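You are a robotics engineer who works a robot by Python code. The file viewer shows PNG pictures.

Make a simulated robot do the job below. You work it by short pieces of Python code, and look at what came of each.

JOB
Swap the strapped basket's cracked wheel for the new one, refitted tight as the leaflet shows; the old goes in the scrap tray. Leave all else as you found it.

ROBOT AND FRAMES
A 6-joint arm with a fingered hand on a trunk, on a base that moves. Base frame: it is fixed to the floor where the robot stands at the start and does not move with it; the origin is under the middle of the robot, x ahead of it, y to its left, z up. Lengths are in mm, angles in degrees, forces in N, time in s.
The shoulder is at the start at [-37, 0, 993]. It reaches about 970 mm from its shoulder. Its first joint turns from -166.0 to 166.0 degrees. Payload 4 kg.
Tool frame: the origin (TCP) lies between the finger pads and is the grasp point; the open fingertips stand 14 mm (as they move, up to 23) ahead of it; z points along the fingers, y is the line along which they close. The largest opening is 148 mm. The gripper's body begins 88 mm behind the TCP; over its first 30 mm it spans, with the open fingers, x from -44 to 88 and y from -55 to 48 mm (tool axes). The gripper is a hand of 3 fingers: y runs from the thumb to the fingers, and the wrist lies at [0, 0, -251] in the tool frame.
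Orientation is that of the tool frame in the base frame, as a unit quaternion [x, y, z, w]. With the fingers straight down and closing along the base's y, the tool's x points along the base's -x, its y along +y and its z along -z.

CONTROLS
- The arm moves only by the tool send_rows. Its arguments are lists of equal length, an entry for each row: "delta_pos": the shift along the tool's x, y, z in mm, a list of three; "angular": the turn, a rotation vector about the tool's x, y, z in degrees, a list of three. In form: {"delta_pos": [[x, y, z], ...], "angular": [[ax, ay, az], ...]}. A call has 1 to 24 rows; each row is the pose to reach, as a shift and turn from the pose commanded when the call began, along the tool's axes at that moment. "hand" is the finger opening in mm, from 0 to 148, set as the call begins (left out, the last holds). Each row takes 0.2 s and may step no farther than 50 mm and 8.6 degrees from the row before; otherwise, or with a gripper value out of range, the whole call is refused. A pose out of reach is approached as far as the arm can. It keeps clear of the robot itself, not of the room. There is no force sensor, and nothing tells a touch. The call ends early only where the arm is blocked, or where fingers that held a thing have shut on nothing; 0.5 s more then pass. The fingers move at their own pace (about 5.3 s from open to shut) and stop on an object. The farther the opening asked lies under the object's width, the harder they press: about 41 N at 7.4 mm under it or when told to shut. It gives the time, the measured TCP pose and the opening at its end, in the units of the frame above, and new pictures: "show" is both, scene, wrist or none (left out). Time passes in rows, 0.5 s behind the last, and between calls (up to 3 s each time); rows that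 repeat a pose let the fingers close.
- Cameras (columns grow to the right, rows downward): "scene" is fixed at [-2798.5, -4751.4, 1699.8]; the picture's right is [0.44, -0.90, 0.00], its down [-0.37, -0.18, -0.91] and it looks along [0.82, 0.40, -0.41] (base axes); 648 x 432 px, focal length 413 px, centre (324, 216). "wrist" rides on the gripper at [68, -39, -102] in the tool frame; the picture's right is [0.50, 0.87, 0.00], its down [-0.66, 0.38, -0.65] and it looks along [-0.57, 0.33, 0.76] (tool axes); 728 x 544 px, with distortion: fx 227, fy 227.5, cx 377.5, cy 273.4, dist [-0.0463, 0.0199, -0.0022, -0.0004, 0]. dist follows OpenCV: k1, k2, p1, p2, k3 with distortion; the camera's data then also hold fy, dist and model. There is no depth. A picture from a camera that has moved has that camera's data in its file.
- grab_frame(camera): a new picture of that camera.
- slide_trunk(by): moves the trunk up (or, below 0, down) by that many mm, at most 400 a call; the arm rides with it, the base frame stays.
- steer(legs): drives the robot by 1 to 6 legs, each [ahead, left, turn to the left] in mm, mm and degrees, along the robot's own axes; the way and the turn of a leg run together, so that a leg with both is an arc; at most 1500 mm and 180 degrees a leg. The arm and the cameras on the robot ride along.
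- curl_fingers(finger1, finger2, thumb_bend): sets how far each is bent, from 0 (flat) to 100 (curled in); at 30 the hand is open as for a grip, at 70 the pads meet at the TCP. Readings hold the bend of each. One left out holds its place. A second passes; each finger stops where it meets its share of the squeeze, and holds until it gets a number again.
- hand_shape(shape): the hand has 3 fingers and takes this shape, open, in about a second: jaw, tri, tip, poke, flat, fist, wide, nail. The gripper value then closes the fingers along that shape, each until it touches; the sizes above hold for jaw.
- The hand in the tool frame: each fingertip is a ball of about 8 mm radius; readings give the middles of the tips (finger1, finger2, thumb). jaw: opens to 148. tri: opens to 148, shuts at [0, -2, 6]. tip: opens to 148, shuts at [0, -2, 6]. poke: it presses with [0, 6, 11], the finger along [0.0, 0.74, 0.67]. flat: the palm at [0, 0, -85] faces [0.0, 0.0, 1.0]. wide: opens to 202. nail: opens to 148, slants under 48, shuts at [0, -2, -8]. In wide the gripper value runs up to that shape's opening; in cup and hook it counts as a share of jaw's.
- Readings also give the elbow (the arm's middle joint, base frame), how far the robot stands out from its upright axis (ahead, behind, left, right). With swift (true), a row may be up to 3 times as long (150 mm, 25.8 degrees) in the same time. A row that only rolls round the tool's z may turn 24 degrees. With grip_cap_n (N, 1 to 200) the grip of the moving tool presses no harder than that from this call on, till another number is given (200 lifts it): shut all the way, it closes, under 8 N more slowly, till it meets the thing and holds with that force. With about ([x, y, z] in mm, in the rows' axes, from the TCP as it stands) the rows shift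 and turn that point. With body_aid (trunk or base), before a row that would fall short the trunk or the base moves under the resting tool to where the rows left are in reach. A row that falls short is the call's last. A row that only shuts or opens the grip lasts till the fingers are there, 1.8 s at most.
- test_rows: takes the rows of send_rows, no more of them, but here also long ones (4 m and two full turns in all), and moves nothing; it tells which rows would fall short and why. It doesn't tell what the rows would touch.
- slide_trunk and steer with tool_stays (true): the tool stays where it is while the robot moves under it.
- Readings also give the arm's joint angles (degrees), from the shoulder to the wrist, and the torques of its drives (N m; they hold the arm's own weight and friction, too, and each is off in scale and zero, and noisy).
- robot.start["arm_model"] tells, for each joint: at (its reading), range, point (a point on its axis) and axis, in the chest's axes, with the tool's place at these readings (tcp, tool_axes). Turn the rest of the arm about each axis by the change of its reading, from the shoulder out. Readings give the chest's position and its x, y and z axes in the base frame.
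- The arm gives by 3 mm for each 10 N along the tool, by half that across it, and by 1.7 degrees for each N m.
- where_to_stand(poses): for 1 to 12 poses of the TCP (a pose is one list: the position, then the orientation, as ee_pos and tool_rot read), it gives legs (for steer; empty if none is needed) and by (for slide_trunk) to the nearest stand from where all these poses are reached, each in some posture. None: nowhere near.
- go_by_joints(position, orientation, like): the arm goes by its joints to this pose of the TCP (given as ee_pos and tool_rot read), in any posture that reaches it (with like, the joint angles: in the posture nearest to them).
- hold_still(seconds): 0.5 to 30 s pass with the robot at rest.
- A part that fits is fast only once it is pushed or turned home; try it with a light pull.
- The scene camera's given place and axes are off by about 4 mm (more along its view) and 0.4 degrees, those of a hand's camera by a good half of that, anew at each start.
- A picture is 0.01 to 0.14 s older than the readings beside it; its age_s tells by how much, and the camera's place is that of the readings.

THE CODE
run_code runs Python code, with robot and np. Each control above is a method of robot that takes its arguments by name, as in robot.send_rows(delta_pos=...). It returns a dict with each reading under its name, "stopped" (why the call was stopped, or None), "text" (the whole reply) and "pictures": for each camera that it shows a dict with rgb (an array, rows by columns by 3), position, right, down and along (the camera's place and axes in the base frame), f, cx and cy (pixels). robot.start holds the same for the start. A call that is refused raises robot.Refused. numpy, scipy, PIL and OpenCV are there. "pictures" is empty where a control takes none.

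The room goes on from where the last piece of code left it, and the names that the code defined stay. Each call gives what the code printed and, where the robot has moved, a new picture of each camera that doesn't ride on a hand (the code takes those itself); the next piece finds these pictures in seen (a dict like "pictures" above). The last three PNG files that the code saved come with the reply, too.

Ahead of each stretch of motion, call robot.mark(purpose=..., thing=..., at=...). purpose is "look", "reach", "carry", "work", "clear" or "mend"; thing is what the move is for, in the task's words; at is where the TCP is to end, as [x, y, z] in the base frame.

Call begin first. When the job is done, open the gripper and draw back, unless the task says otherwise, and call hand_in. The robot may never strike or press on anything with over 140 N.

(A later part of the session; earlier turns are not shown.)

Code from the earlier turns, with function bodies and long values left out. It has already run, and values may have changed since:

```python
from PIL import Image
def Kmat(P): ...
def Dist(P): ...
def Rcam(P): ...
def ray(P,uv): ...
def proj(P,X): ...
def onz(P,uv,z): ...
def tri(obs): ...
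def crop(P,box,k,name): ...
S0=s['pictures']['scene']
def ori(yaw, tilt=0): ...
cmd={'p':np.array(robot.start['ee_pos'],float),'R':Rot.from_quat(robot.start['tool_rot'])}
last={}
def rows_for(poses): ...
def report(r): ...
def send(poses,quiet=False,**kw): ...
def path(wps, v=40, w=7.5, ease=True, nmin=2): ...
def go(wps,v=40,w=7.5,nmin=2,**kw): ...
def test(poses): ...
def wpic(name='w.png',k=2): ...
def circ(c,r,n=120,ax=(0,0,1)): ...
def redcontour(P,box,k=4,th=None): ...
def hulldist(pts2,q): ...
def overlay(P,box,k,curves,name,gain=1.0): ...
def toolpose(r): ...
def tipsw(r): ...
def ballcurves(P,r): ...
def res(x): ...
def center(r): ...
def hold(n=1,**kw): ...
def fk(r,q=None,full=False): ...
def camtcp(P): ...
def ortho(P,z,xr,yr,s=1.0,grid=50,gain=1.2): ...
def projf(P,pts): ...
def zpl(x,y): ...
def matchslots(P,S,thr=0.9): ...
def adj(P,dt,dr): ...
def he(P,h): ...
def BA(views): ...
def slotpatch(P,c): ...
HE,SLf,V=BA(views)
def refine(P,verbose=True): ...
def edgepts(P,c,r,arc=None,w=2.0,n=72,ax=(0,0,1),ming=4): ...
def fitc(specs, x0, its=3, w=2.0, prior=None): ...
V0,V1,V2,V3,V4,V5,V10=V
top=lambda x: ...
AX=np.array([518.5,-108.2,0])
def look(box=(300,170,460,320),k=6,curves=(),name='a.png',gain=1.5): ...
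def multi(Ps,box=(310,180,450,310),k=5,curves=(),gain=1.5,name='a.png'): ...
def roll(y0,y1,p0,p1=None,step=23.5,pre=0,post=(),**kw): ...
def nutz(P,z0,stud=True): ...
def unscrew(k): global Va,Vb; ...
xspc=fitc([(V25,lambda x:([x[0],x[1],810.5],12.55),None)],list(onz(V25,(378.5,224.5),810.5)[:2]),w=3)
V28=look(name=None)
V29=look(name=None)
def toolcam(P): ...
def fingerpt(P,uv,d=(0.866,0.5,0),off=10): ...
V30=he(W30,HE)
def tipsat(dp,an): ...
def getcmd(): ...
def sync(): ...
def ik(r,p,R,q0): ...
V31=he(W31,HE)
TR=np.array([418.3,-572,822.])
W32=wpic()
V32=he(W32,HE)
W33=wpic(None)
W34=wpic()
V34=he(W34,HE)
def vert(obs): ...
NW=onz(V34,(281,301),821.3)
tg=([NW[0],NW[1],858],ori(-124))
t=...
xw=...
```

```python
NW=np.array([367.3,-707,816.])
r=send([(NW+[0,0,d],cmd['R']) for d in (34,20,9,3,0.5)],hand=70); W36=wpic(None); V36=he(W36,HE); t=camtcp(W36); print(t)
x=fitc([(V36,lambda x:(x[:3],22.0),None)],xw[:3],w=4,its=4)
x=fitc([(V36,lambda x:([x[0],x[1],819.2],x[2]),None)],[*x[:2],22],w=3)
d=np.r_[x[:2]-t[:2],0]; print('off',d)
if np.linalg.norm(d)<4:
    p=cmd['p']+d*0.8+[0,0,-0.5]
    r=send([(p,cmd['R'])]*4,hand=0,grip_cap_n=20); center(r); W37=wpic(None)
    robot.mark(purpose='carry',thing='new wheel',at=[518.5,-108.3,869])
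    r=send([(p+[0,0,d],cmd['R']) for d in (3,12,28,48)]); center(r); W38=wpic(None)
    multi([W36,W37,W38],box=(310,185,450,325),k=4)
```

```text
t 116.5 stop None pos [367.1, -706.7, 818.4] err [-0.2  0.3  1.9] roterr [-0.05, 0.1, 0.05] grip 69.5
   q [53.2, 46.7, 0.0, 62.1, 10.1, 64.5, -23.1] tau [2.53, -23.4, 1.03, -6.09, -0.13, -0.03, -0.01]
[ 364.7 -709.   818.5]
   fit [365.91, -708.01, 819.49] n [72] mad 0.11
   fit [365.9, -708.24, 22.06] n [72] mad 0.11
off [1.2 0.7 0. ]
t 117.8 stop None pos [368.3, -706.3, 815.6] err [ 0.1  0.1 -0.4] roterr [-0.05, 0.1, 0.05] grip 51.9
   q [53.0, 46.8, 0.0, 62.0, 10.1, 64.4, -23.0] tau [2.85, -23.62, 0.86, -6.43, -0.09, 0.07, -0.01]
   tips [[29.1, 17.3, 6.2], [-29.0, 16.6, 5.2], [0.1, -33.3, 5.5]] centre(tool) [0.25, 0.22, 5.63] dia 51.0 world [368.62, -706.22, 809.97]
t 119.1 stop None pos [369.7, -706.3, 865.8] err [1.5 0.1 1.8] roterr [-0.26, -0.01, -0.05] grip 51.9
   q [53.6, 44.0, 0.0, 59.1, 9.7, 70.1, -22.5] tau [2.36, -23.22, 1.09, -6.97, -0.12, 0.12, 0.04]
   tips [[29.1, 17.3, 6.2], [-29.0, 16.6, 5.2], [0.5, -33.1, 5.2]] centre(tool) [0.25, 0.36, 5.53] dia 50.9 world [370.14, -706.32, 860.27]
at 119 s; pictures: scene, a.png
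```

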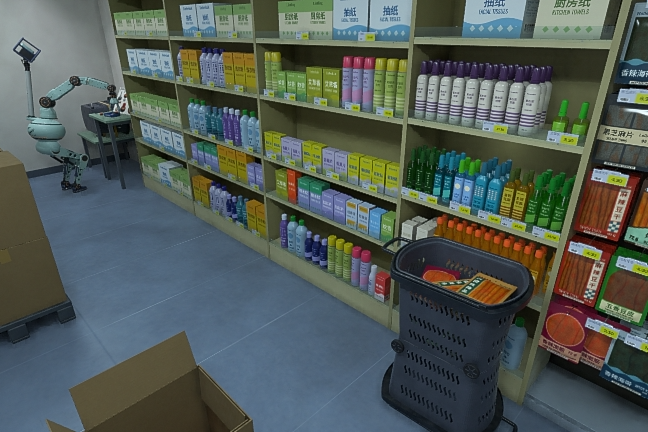

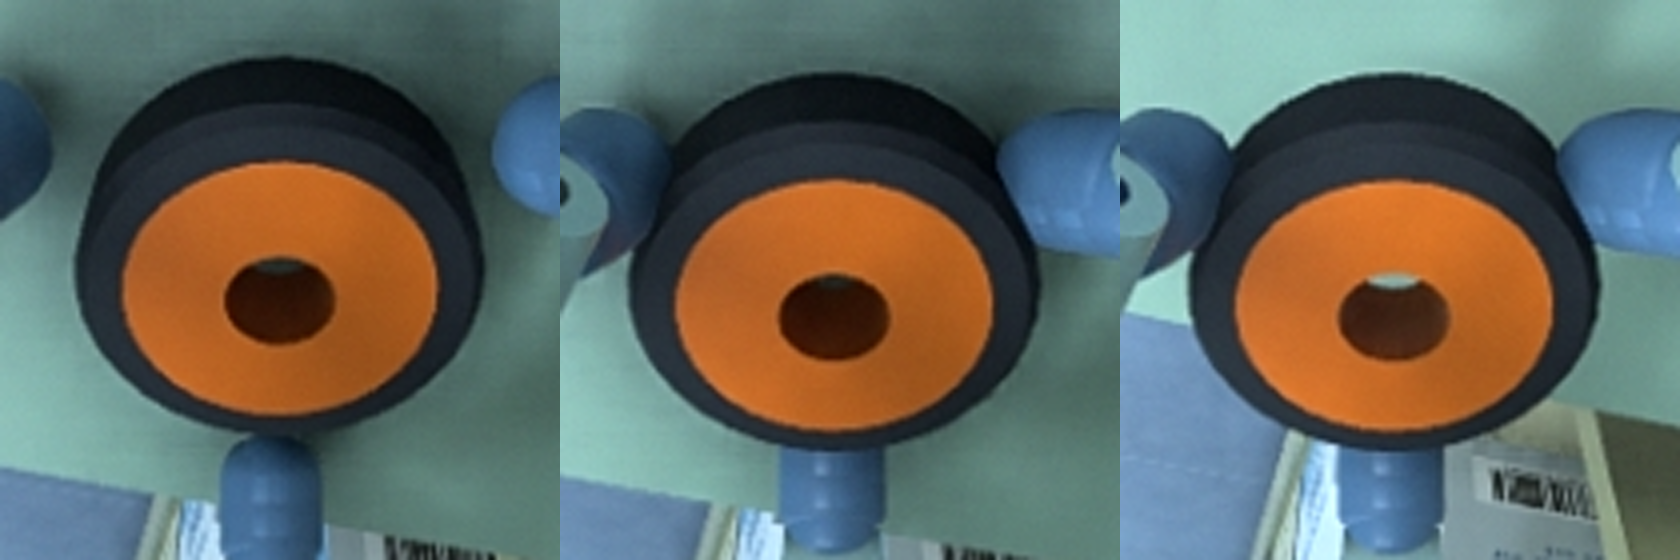

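```python
r=go([([385,-620,915],ori(-115)),([490,-210,955],ori(-73)),(AX+[0,-4,945],ori(-65)),(AX+[0,0,926],ori(-65))],v=40); V39=look(name=None)
def inhand(P,r0,dz,arc=None,w=3):
    t=P.get('tcp',camtcp(he(P,-HE)))
    x=fitc([(P,lambda x:(x[:3],r0),arc)],t+[0,0,dz],w=w,its=4); print('   part-tcp',np.round(x-t,2).tolist(),'part-axle',np.round(x[:2]-AX[:2],2).tolist()); return x
x=inhand(V39,22.0,3.5); inhand(V28,21.8,3)
multi([V29,V39],box=(300,160,460,330),k=5,curves=[circ(AX+[0,0,901.2],3,20),circ(AX+[0,0,871.5],7,40),circ(AX+[0,0,853],7,40)])
```

```text
t 123.6 stop None pos [518.4, -106.1, 925.4] err [-0.1  2.1 -0.6] roterr [0.19, -0.12, -0.09] grip 52.0
   q [-9.9, 21.2, 0.0, 82.6, -2.0, 64.8, -14.6] tau [-1.6, -18.55, 0.73, -7.02, -0.02, 0.05, 0.05]
   slots 9 tcp [517.78, -107.66, 926.54] raw [ 518.4 -108.1  927.2]
   fit [517.63, -107.55, 929.56] n [72] mad 0.17
   part-tcp [-0.15, 0.11, 3.02] part-axle [-0.87, 0.65]
   fit [518.65, -107.76, 872.48] n [65] mad 0.11
   part-tcp [0.61, 0.37, 4.27] part-axle [0.15, 0.44]
at 124 s; pictures: scene, a.png
```

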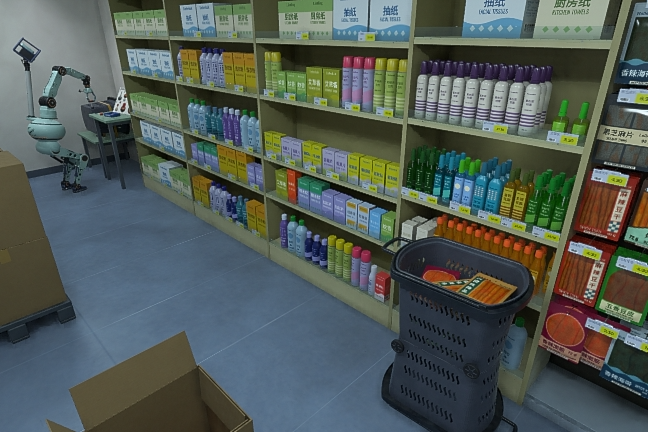

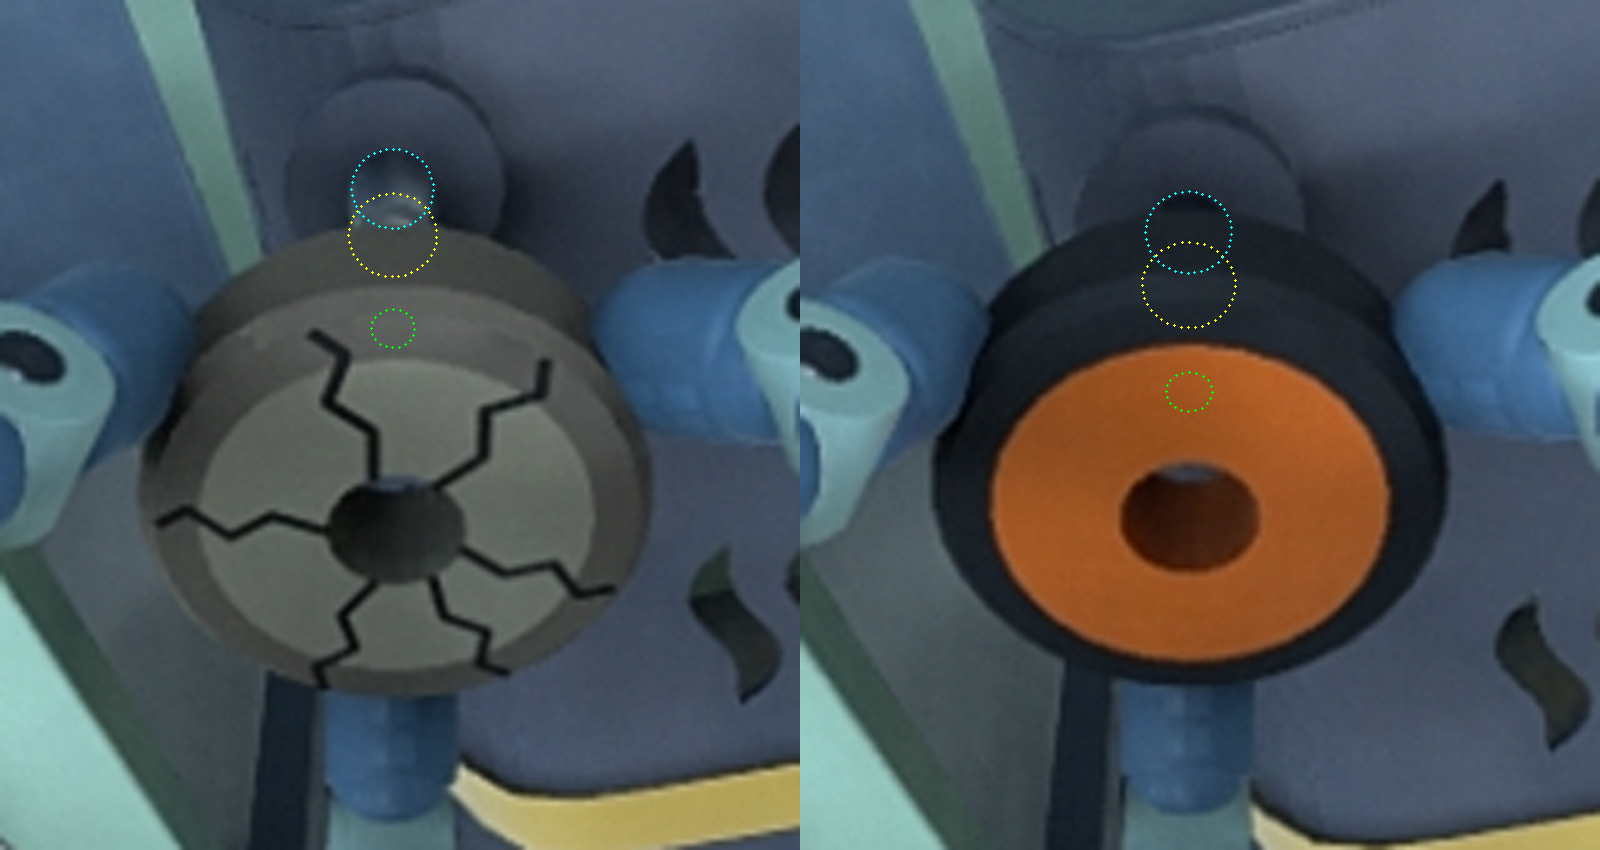

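```python
p=AX+[0.5,-0.3,0]
r=send([(p+[0,0,z],cmd['R']) for z in (922,915,907,899,893,890)]); V40=look(name=None); x=inhand(V40,22.0,3)
studc=[circ(AX+[0,0,901.2],3,20)]
multi([V40],box=(300,170,460,330),k=6,curves=studc)
```

```text
t 125.1 stop None pos [519.4, -108.5, 889.6] err [ 0.4  0.  -0.4] roterr [0.19, -0.12, -0.09] grip 51.8
   q [-9.5, 23.3, 0.0, 85.2, -2.0, 60.1, -14.8] tau [-1.0, -19.91, 0.9, -6.49, -0.09, 0.05, 0.0]
   slots 6 tcp [518.4, -109.45, 890.53] raw [ 516.8 -110.3  889.7]
   fit [518.2, -109.33, 893.53] n [72] mad 0.15
   part-tcp [-0.2, 0.12, 3.0] part-axle [-0.3, -1.13]
at 125 s; pictures: scene, a.png
```

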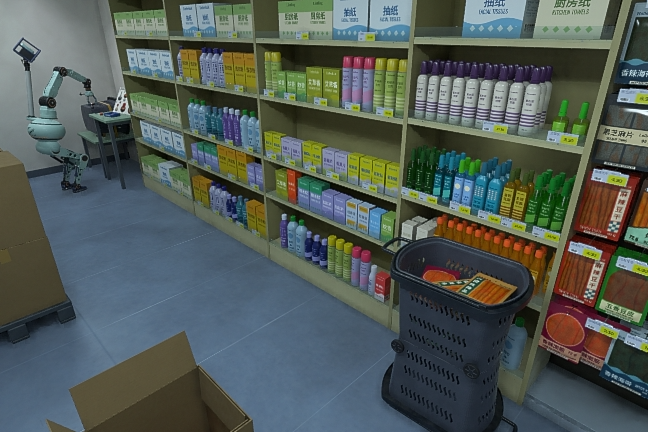

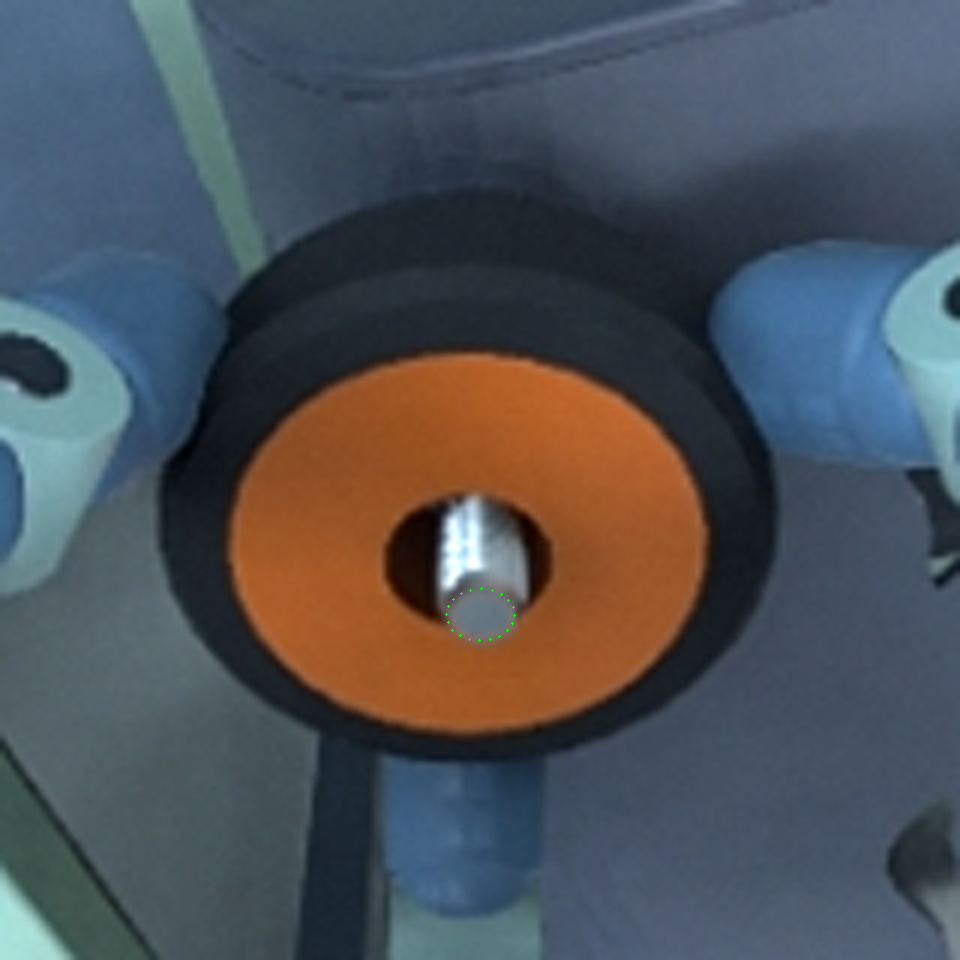

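```python
p=p+[0.3,1.2,0]
r=send([(p+[0,0,z],cmd['R']) for z in (889,887,885,883,881)]); V41=look(name=None); x=inhand(V41,22.0,3)
if x[2]<886:
    r=send([(p+[0,0,z],cmd['R']) for z in (877,873,870,868,867)]); V42=look(name=None); x=inhand(V42,22.0,3)
    multi([V41,V42],box=(300,170,460,330),k=5,curves=studc)
else: multi([V41],box=(300,170,460,330),k=6,curves=studc)
```

```text
t 126.6 stop None pos [519.8, -108.5, 880.2] err [ 0.5 -1.2 -0.8] roterr [0.19, -0.12, -0.09] grip 51.8
   q [-9.6, 23.9, 0.0, 85.8, -2.0, 58.9, -14.7] tau [-0.94, -19.39, 0.83, -5.75, -0.09, 0.18, 0.0]
   slots 7 tcp [518.65, -108.45, 882.14] raw [ 518.4 -107.6  882.2]
   fit [518.46, -108.24, 885.24] n [72] mad 0.11
   part-tcp [-0.18, 0.21, 3.1] part-axle [-0.04, -0.04]
t 127.7 stop None pos [520.3, -108.2, 867.5] err [ 1.  -0.9  0.5] roterr [0.19, -0.12, -0.09] grip 51.9
   q [-9.6, 24.8, 0.0, 86.5, -2.1, 57.3, -14.6] tau [-1.06, -19.79, 0.88, -5.95, -0.07, 0.1, -0.05]
   slots 5 tcp [518.59, -108.31, 868.49] raw [ 518.4 -107.9  867.7]
   fit [518.4, -108.02, 871.64] n [70] mad 0.14
   part-tcp [-0.2, 0.29, 3.15] part-axle [-0.1, 0.18]
at 128 s; pictures: scene, a.png
```

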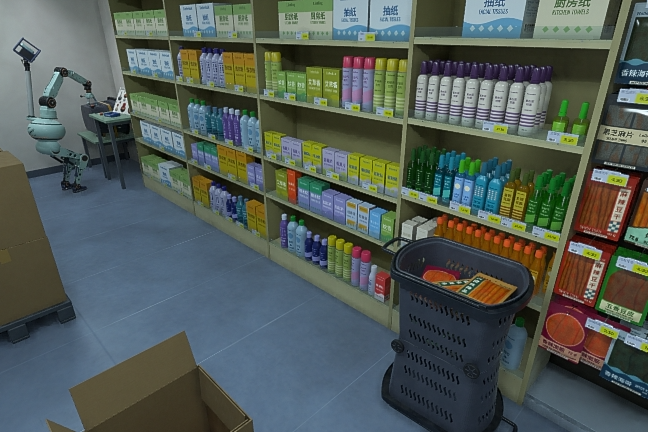

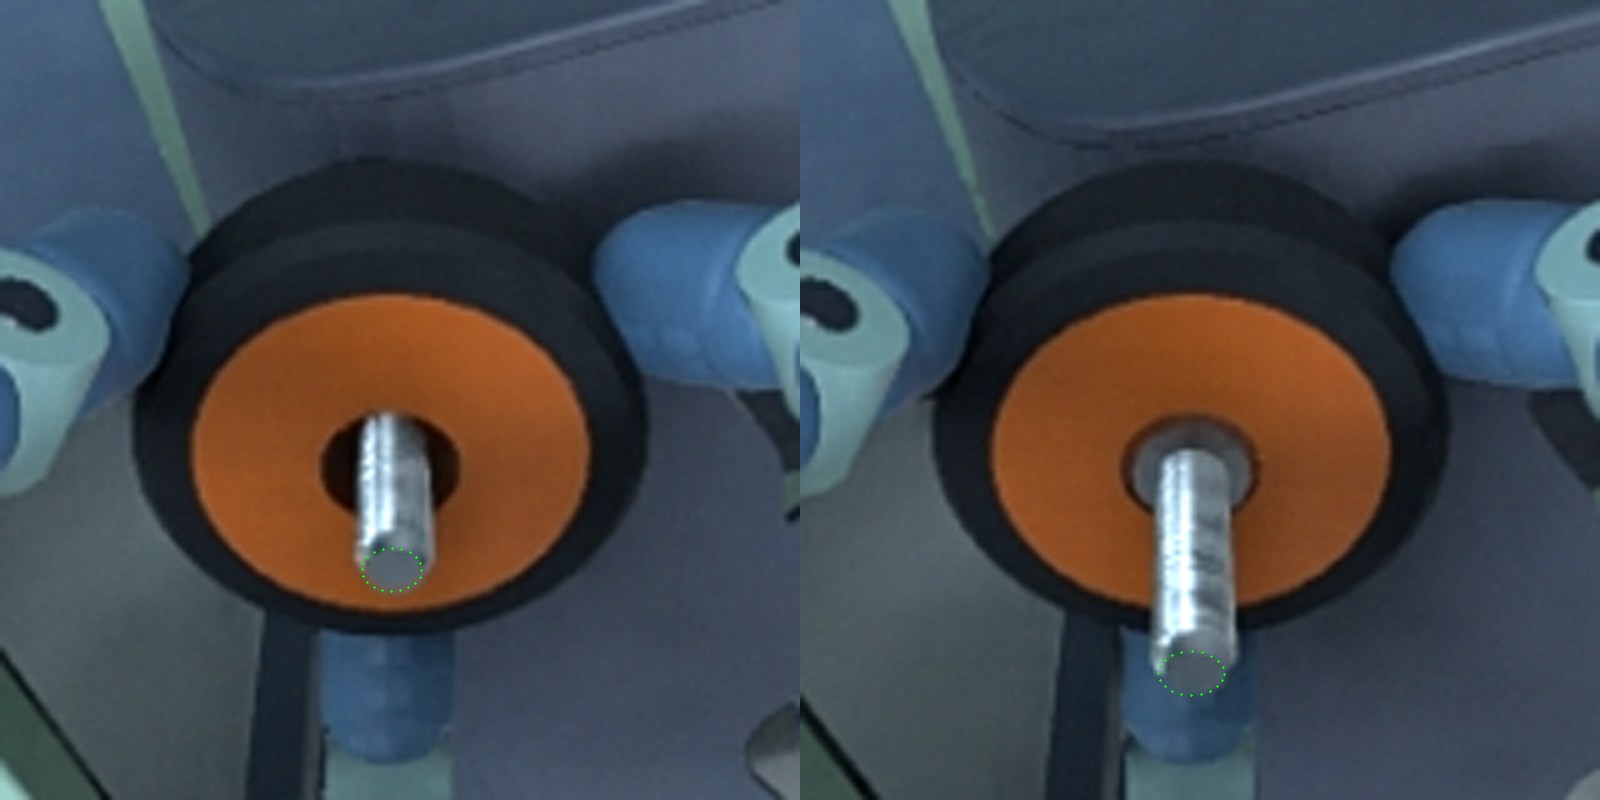

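```python
robot.mark(purpose='work',thing='new wheel',at=(p+[0,0,865]).tolist())
r=send([(p+[0,0,864.8],cmd['R'])]); V43=look(name=None); x=inhand(V43,22.0,3)
robot.mark(purpose='clear',thing='new wheel',at=(p+[0,0,925]).tolist())
r=send([(p+[0,0,z],cmd['R']) for z in (864.8,868,880,903,925)],hand=68); V44=look(name=None)
x=fitc([(V44,lambda x:(x[:3],22.0),None)],[518.5,-108.2,871.5],w=3)
robot.mark(purpose='reach',thing='spacer',at=[417.5,-296,815])
r=go([([500,-145,936],ori(-67)),([428,-278,885],ori(-78)),([417.3,-295.5,842],ori(-80))],v=34,hand=38); W45=wpic(None); V45=he(W45,HE); print(camtcp(W45))
xspc=fitc([(V45,lambda x:([x[0],x[1],810.3],12.55),None)],xspc,w=4,its=4)
multi([V44,V45],box=(300,160,460,330),k=5,curves=studc+[circ([*xspc,810.3],12.55)])
```

```text
t 128.2 stop None pos [519.7, -107.3, 866.9] err [0.4 0.  2.1] roterr [0.19, -0.12, -0.09] grip 51.9
   q [-9.6, 24.9, 0.0, 86.5, -2.1, 57.2, -14.6] tau [-1.28, -17.08, 0.71, -5.51, -0.12, 0.21, 0.0]
   slots 5 tcp [518.61, -108.44, 868.07] raw [ 518.5 -108.8  868.4]
   fit [518.48, -108.15, 871.38] n [70] mad 0.1
   part-tcp [-0.13, 0.29, 3.31] part-axle [-0.02, 0.05]
t 130.3 stop None pos [517.4, -106.2, 924.7] err [-1.9  1.1 -0.3] roterr [0.19, -0.12, -0.09] grip 68.4
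   q [-9.9, 21.1, 0.0, 83.0, -2.0, 64.4, -14.6] tau [-0.82, -18.41, 0.72, -6.77, -0.03, 0.13, -0.02]
   slots 8 tcp [517.02, -106.92, 925.64] raw [ 517.4 -107.2  925.4]
   fit [518.24, -108.04, 871.83] n [71] mad 0.11
t 132.6 stop None pos [417.7, -295.8, 841.1] err [ 0.4 -0.3 -0.9] roterr [0.41, -0.05, 0.07] grip 37.5
   q [13.5, 14.7, 0.0, 110.0, 4.3, 44.2, -26.5] tau [-0.43, -16.29, 1.25, -5.23, -0.2, 0.01, 0.03]
[ 415.4 -297.3  842.4]
   fit [416.2, -296.07] n [72] mad 0.11
at 133 s; pictures: scene, a.png
```

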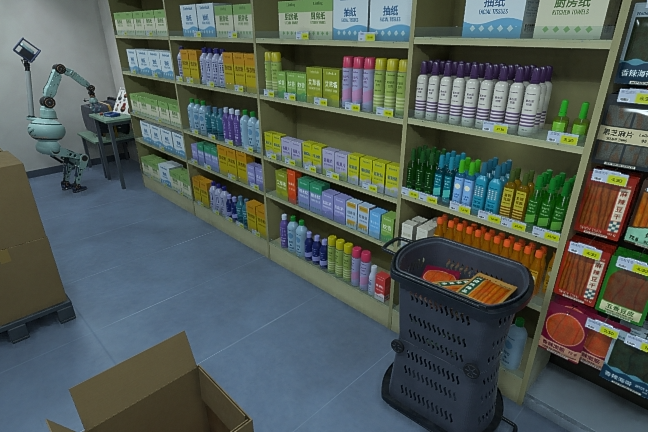

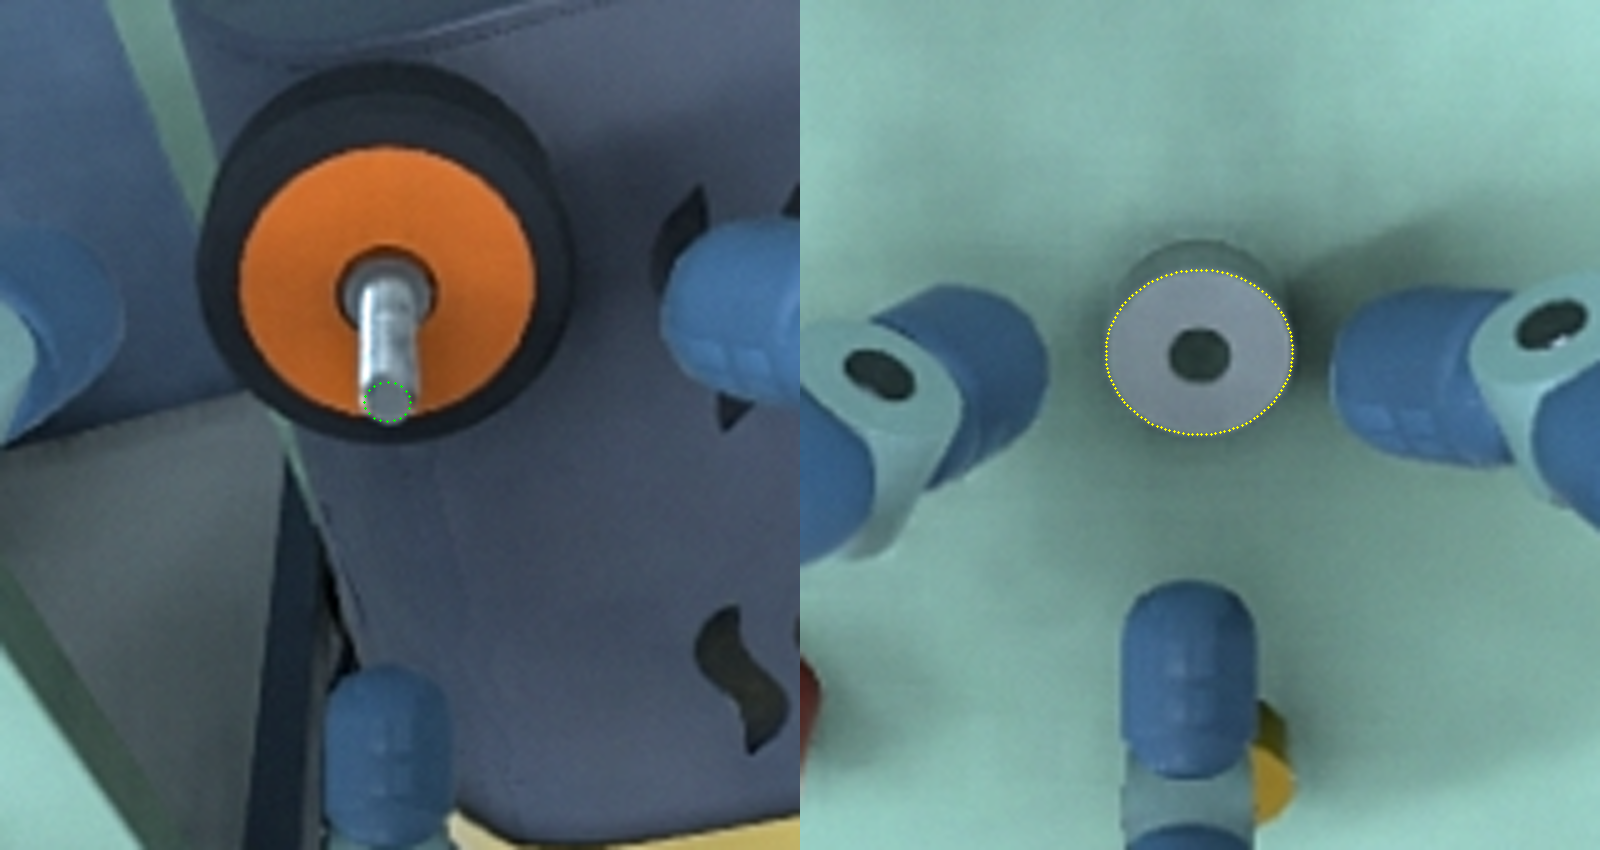

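```python
p=np.array([417.8,-294.7,0])
r=send([(p+[0,0,z],cmd['R']) for z in (835,825,819,816.5)],hand=33); W46=wpic(None); V46=he(W46,HE); t=camtcp(W46); print(t)
x=inhand(V46,12.55,-7,w=4); d=np.r_[(x-t)[:2],0]
if np.linalg.norm(d)<3:
    p=cmd['p']+d*0.9; p[2]=cmd['p'][2]+(x[2]-t[2])+4.8-1.3; print(p)
    r=send([(p+[0,0,2],cmd['R'])]+[(p,cmd['R'])]*2,hand=0,grip_cap_n=15); center(r); W47=wpic(None); inhand(he(W47,HE),12.55,-5,[(0,35),(100,150)])
    robot.mark(purpose='carry',thing='spacer',at=[518.5,-108.3,886])
    r=send([(p+[0,0,d],cmd['R']) for d in (4,11,19)]); center(r); W48=wpic(None); inhand(he(W48,HE),12.55,-5,[(0,35),(100,150)])
    multi([W46,W47,W48],box=(320,190,440,315),k=5)
```

```text
t 133.7 stop None pos [418.3, -293.5, 814.8] err [ 0.5  1.2 -1.7] roterr [0.41, -0.05, 0.07] grip 32.5
   q [13.0, 17.4, 0.0, 110.8, 4.3, 40.8, -26.4] tau [-0.2, -16.72, 0.84, -4.69, -0.09, 0.01, -0.02]
[ 417.6 -294.9  816.9]
   fit [416.88, -295.33, 810.12] n [71] mad 0.2
   part-tcp [-0.69, -0.44, -6.74] part-axle [-101.62, -187.13]
[ 417.2 -295.1  813.3]
t 134.8 stop None pos [417.8, -295.1, 814.5] err [ 0.6 -0.   1.2] roterr [0.25, -0.06, 0.07] grip 21.6
   q [13.1, 17.5, 0.0, 110.9, 4.3, 40.5, -26.4] tau [-0.49, -13.98, 0.98, -4.61, 0.0, -0.15, 0.04]
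   tips [[15.7, 9.1, 4.5], [-15.1, 7.7, 5.4], [0.4, -18.2, 4.8]] centre(tool) [0.7, -0.43, 4.9] dia 19.5 world [417.26, -294.46, 809.6]
   fit [416.22, -295.34, 809.31] n [34] mad 0.1
   part-tcp [-0.21, 0.77, -5.6] part-axle [-102.28, -187.14]
t 135.8 stop None pos [417.4, -294.7, 832.2] err [ 0.2  0.4 -0.1] roterr [0.25, -0.06, 0.07] grip 20.2
   q [13.2, 15.6, 0.0, 110.4, 4.2, 42.9, -26.4] tau [0.14, -16.16, 0.95, -5.26, -0.05, 0.1, -0.05]
   tips [[13.7, 5.3, 4.0], [-12.4, 5.6, 4.2], [-0.4, -13.4, 4.4]] centre(tool) [0.59, 0.52, 4.2] dia 11.9 world [417.81, -294.01, 828.0]
   fit [417.2, -295.19, 827.31] n [15] mad 0.41
   part-tcp [0.97, 0.23, -6.29] part-axle [-101.3, -186.99]
at 136 s; pictures: scene, a.png
```

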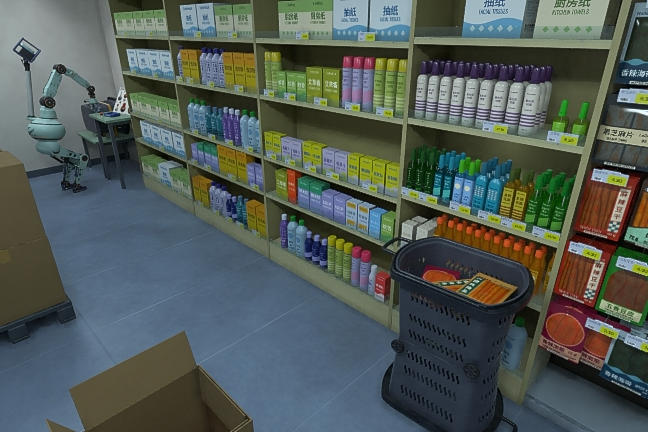

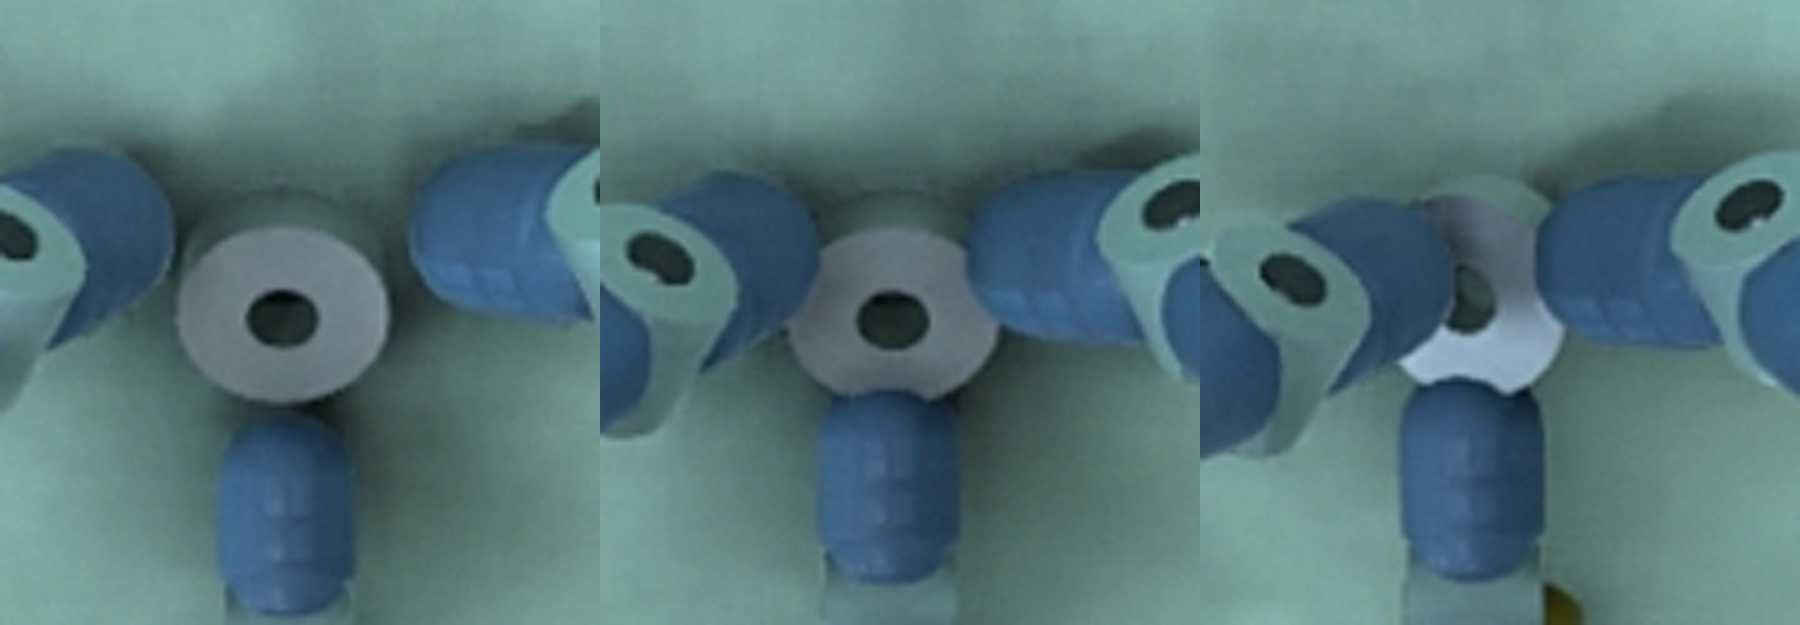

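```python
W49=wpic(); multi([W48,W49],box=(320,190,440,315),k=7)
```

```text
at 136 s; pictures: w.png, a.png
```

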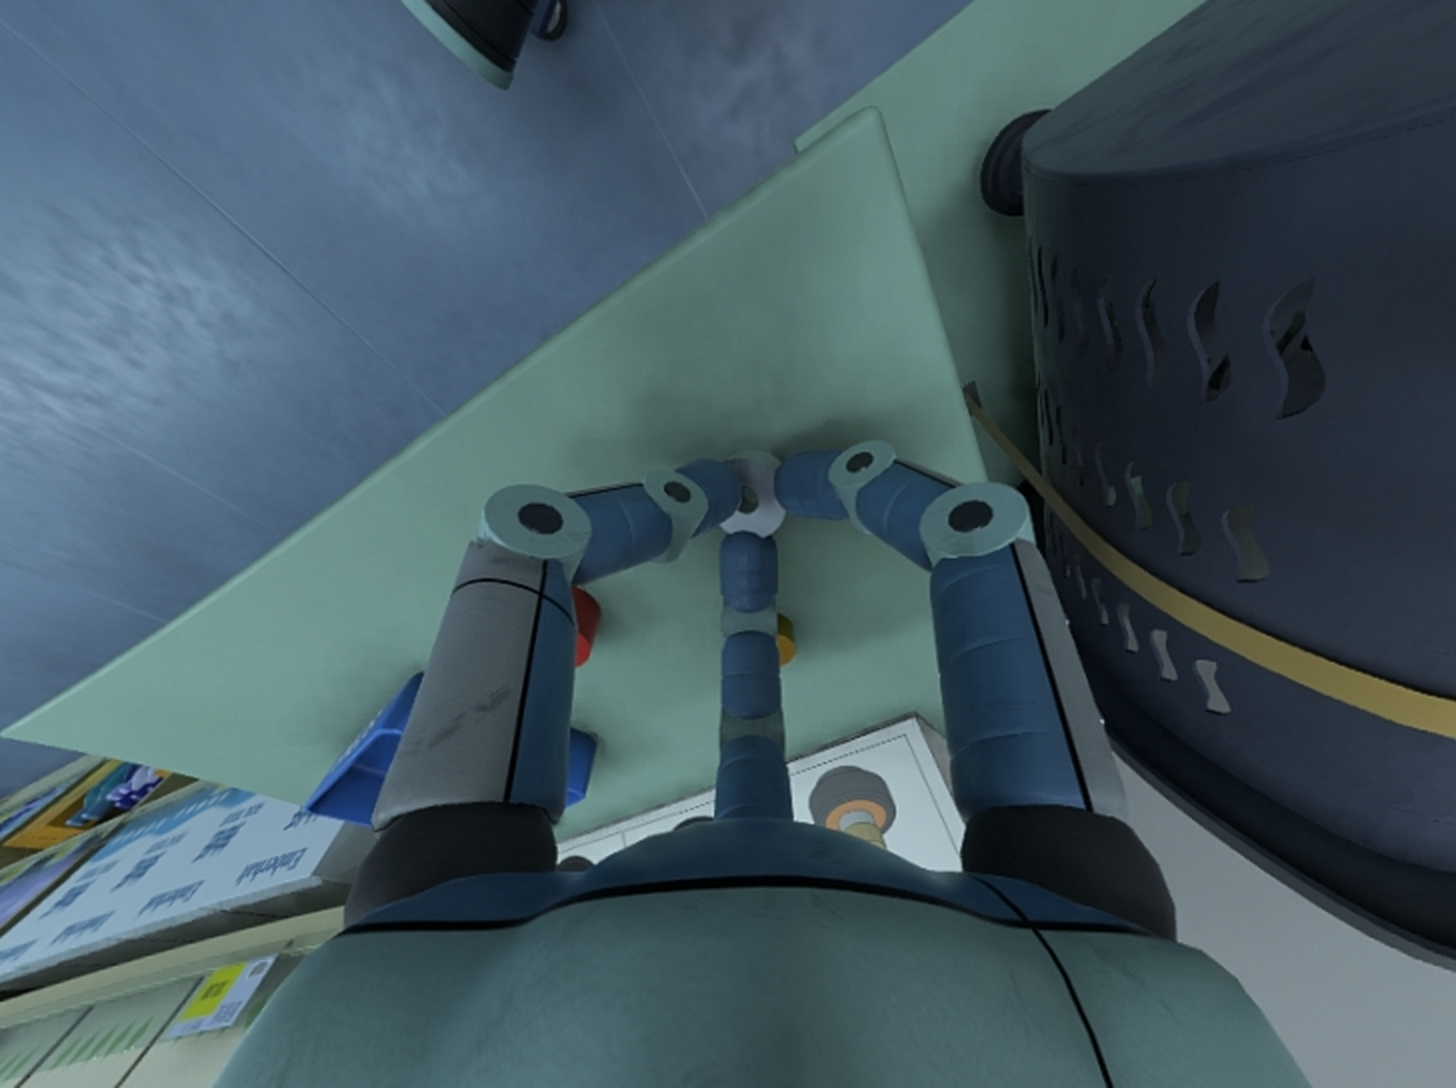

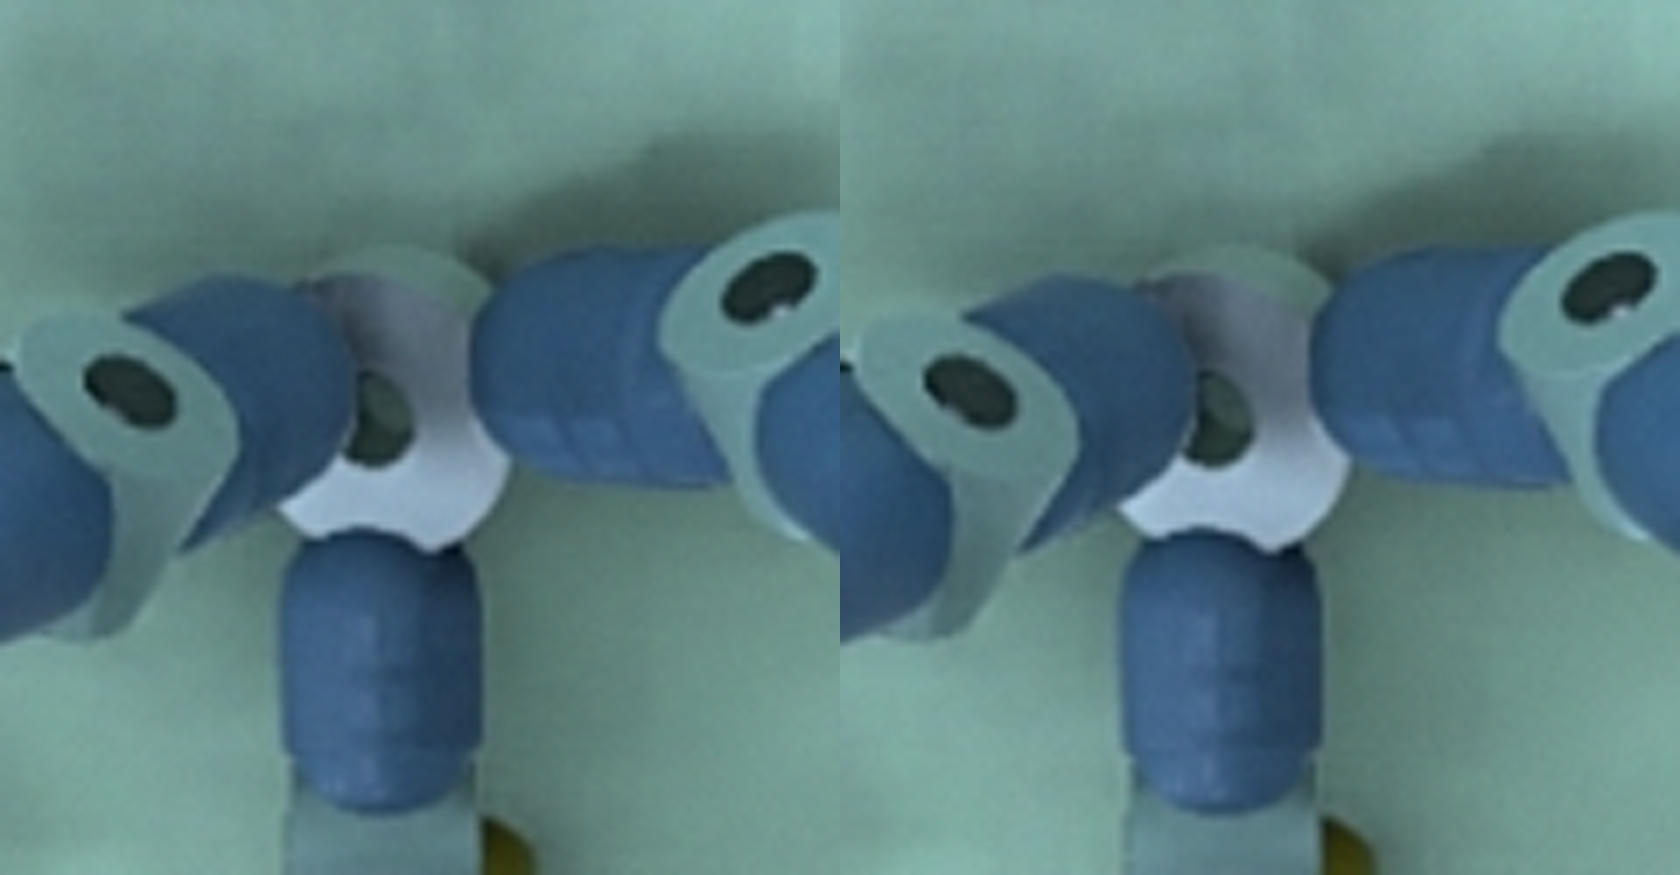

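```python
robot.mark(purpose='mend',thing='spacer',at=[417.2,-295.1,821])
p=cmd['p'].copy();p[2]=0
r=send([(p+[0,0,z],cmd['R']) for z in (828,824,822)]); center(r); W50=wpic(None)
r=send([(p+[0,0,z],cmd['R']) for z in (822,822,826,836)],hand=40); center(r); W51=wpic(None); V51=he(W51,HE)
multi([W50,W51],box=(310,170,450,315),k=6)
```

```text
t 136.8 stop None pos [417.7, -294.4, 822.1] err [0.5 0.7 0.1] roterr [0.41, -0.05, 0.07] grip 20.2
   q [13.1, 16.7, 0.0, 110.6, 4.3, 41.6, -26.4] tau [-0.08, -16.92, 0.95, -4.94, -0.1, 0.04, -0.01]
   tips [[13.7, 5.3, 4.0], [-12.4, 5.6, 4.2], [-0.4, -13.4, 4.4]] centre(tool) [0.59, 0.52, 4.2] dia 11.9 world [418.11, -293.7, 817.91]
t 138.9 stop None pos [417.3, -294.6, 835.8] err [ 0.1  0.5 -0.2] roterr [0.25, -0.06, 0.07] grip 40.1
   q [13.3, 15.4, 0.0, 110.0, 4.2, 43.5, -26.3] tau [-0.51, -16.5, 0.88, -5.7, -0.19, 0.12, 0.05]
   tips [[25.2, 13.5, 5.9], [-24.1, 13.1, 4.8], [0.4, -28.7, 6.2]] centre(tool) [0.66, -0.47, 5.63] dia 40.5 world [416.73, -294.01, 830.17]
at 139 s; pictures: scene, a.png
```

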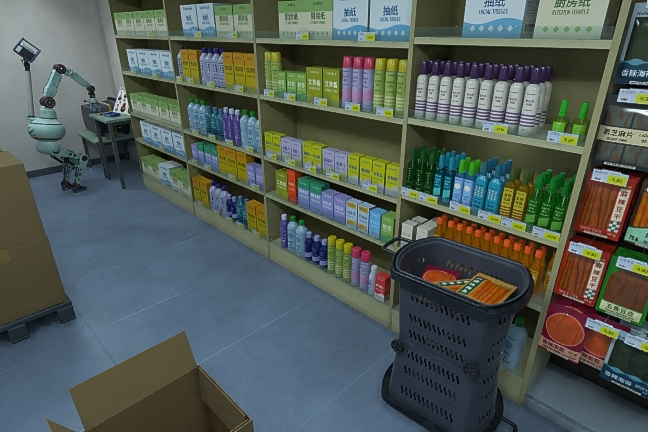

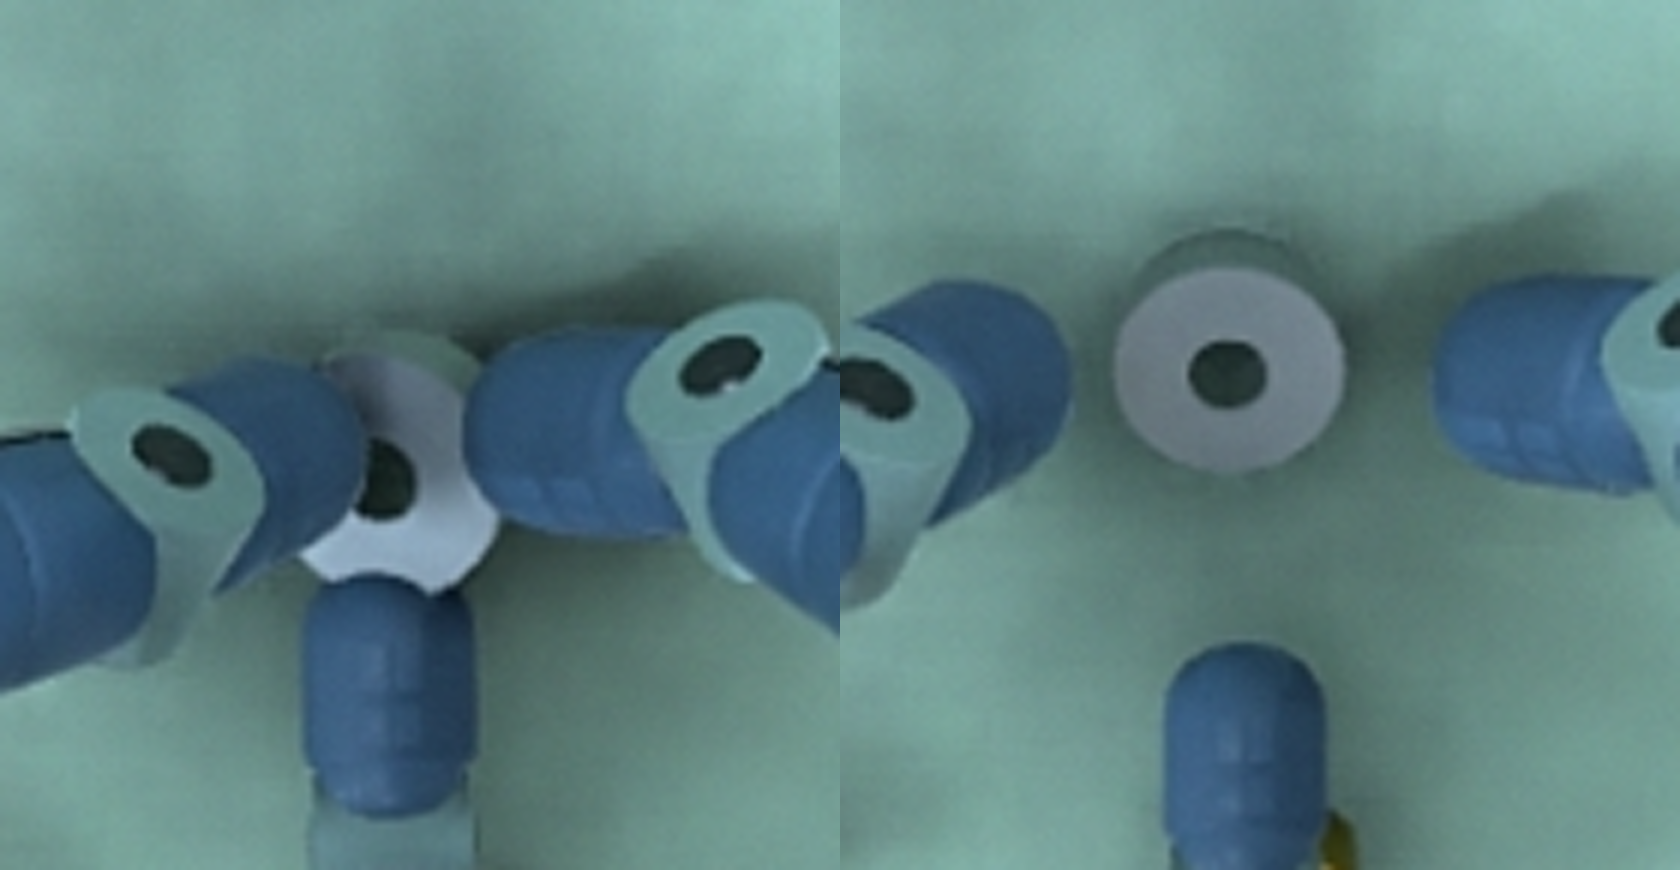

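```python
t=camtcp(W51); xspc=fitc([(V51,lambda x:([x[0],x[1],809.8],12.55),None)],list(onz(V51,(374.5,232),809.8)[:2]),w=3); print(t)
p=cmd['p']+np.r_[xspc-t[:2],7]
r=send([(p,cmd['R'])])
r=robot.hand_shape(shape='nail'); print(r['text']); last['r']=r
r=send([(p+[0,0,-d],cmd['R']) for d in np.linspace(1,16,12)],hand=35); center(r); W52=wpic(); print(r['bend'])
```

```text
fit [413.98, -294.74] n [72] mad 0.11
[ 417.3 -295.7  836.2]
t 139.5 stop None pos [414.2, -294.9, 842.1] err [ 0.3 -0.8 -0.9] roterr [0.25, -0.06, 0.07] grip 40.1
   q [13.3, 14.2, 0.0, 110.6, 4.1, 44.2, -26.3] tau [-0.44, -15.49, 1.03, -5.7, -0.17, 0.15, 0.06]
time_s: 140.4
ee_pos: [414.5, -295.0, 842.0]
tool_rot: [0.642, 0.766, 0.002, -0.001]
grip_width: 137.9
shape: nail
bend: [31.0, 31.0, 32.0]
fingertips: [[68.9, 39.7, 5.9], [-68.7, 40.2, 6.0], [-0.2, -81.0, 6.3]]
joint angles: [13.3, 14.2, 0.0, 110.5, 4.1, 44.2, -26.3]
joint torques: [-0.27, -15.81, 0.82, -5.55, -0.1, 0.12, 0.01]
elbow: [154.3, -225.8, 1316.4]
trunk travel left (down, up): [-143.0, 174.0]
robot x, y, heading: [-0.8, -197.7, -0.2]
stands out: [479.0, 316.0, 360.0, 260.0]
chest position: [-68.3, -194.2, 999.7]
chest axes: [[0.98, -0.0031, -0.1987], [0.0031, 1.0, 0.0], [0.1987, -0.0006, 0.9801]]
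t 145.3 stop None pos [413.5, -293.8, 827.1] err [-0.4  0.3  0.1] roterr [0.41, -0.05, 0.07] grip 34.8
   q [13.1, 15.7, 0.0, 111.3, 4.3, 41.9, -26.4] tau [0.2, -16.09, 0.86, -5.24, -0.08, 0.0, -0.02]
   tips [[21.9, 12.1, -8.1], [-22.1, 12.6, -8.1], [0.0, -26.9, -8.4]] centre(tool) [-0.25, -1.11, -8.2] dia 35.6 world [412.45, -294.3, 835.3]
[65.0, 65.0, 54.0]
at 145 s; pictures: scene, w.png
```

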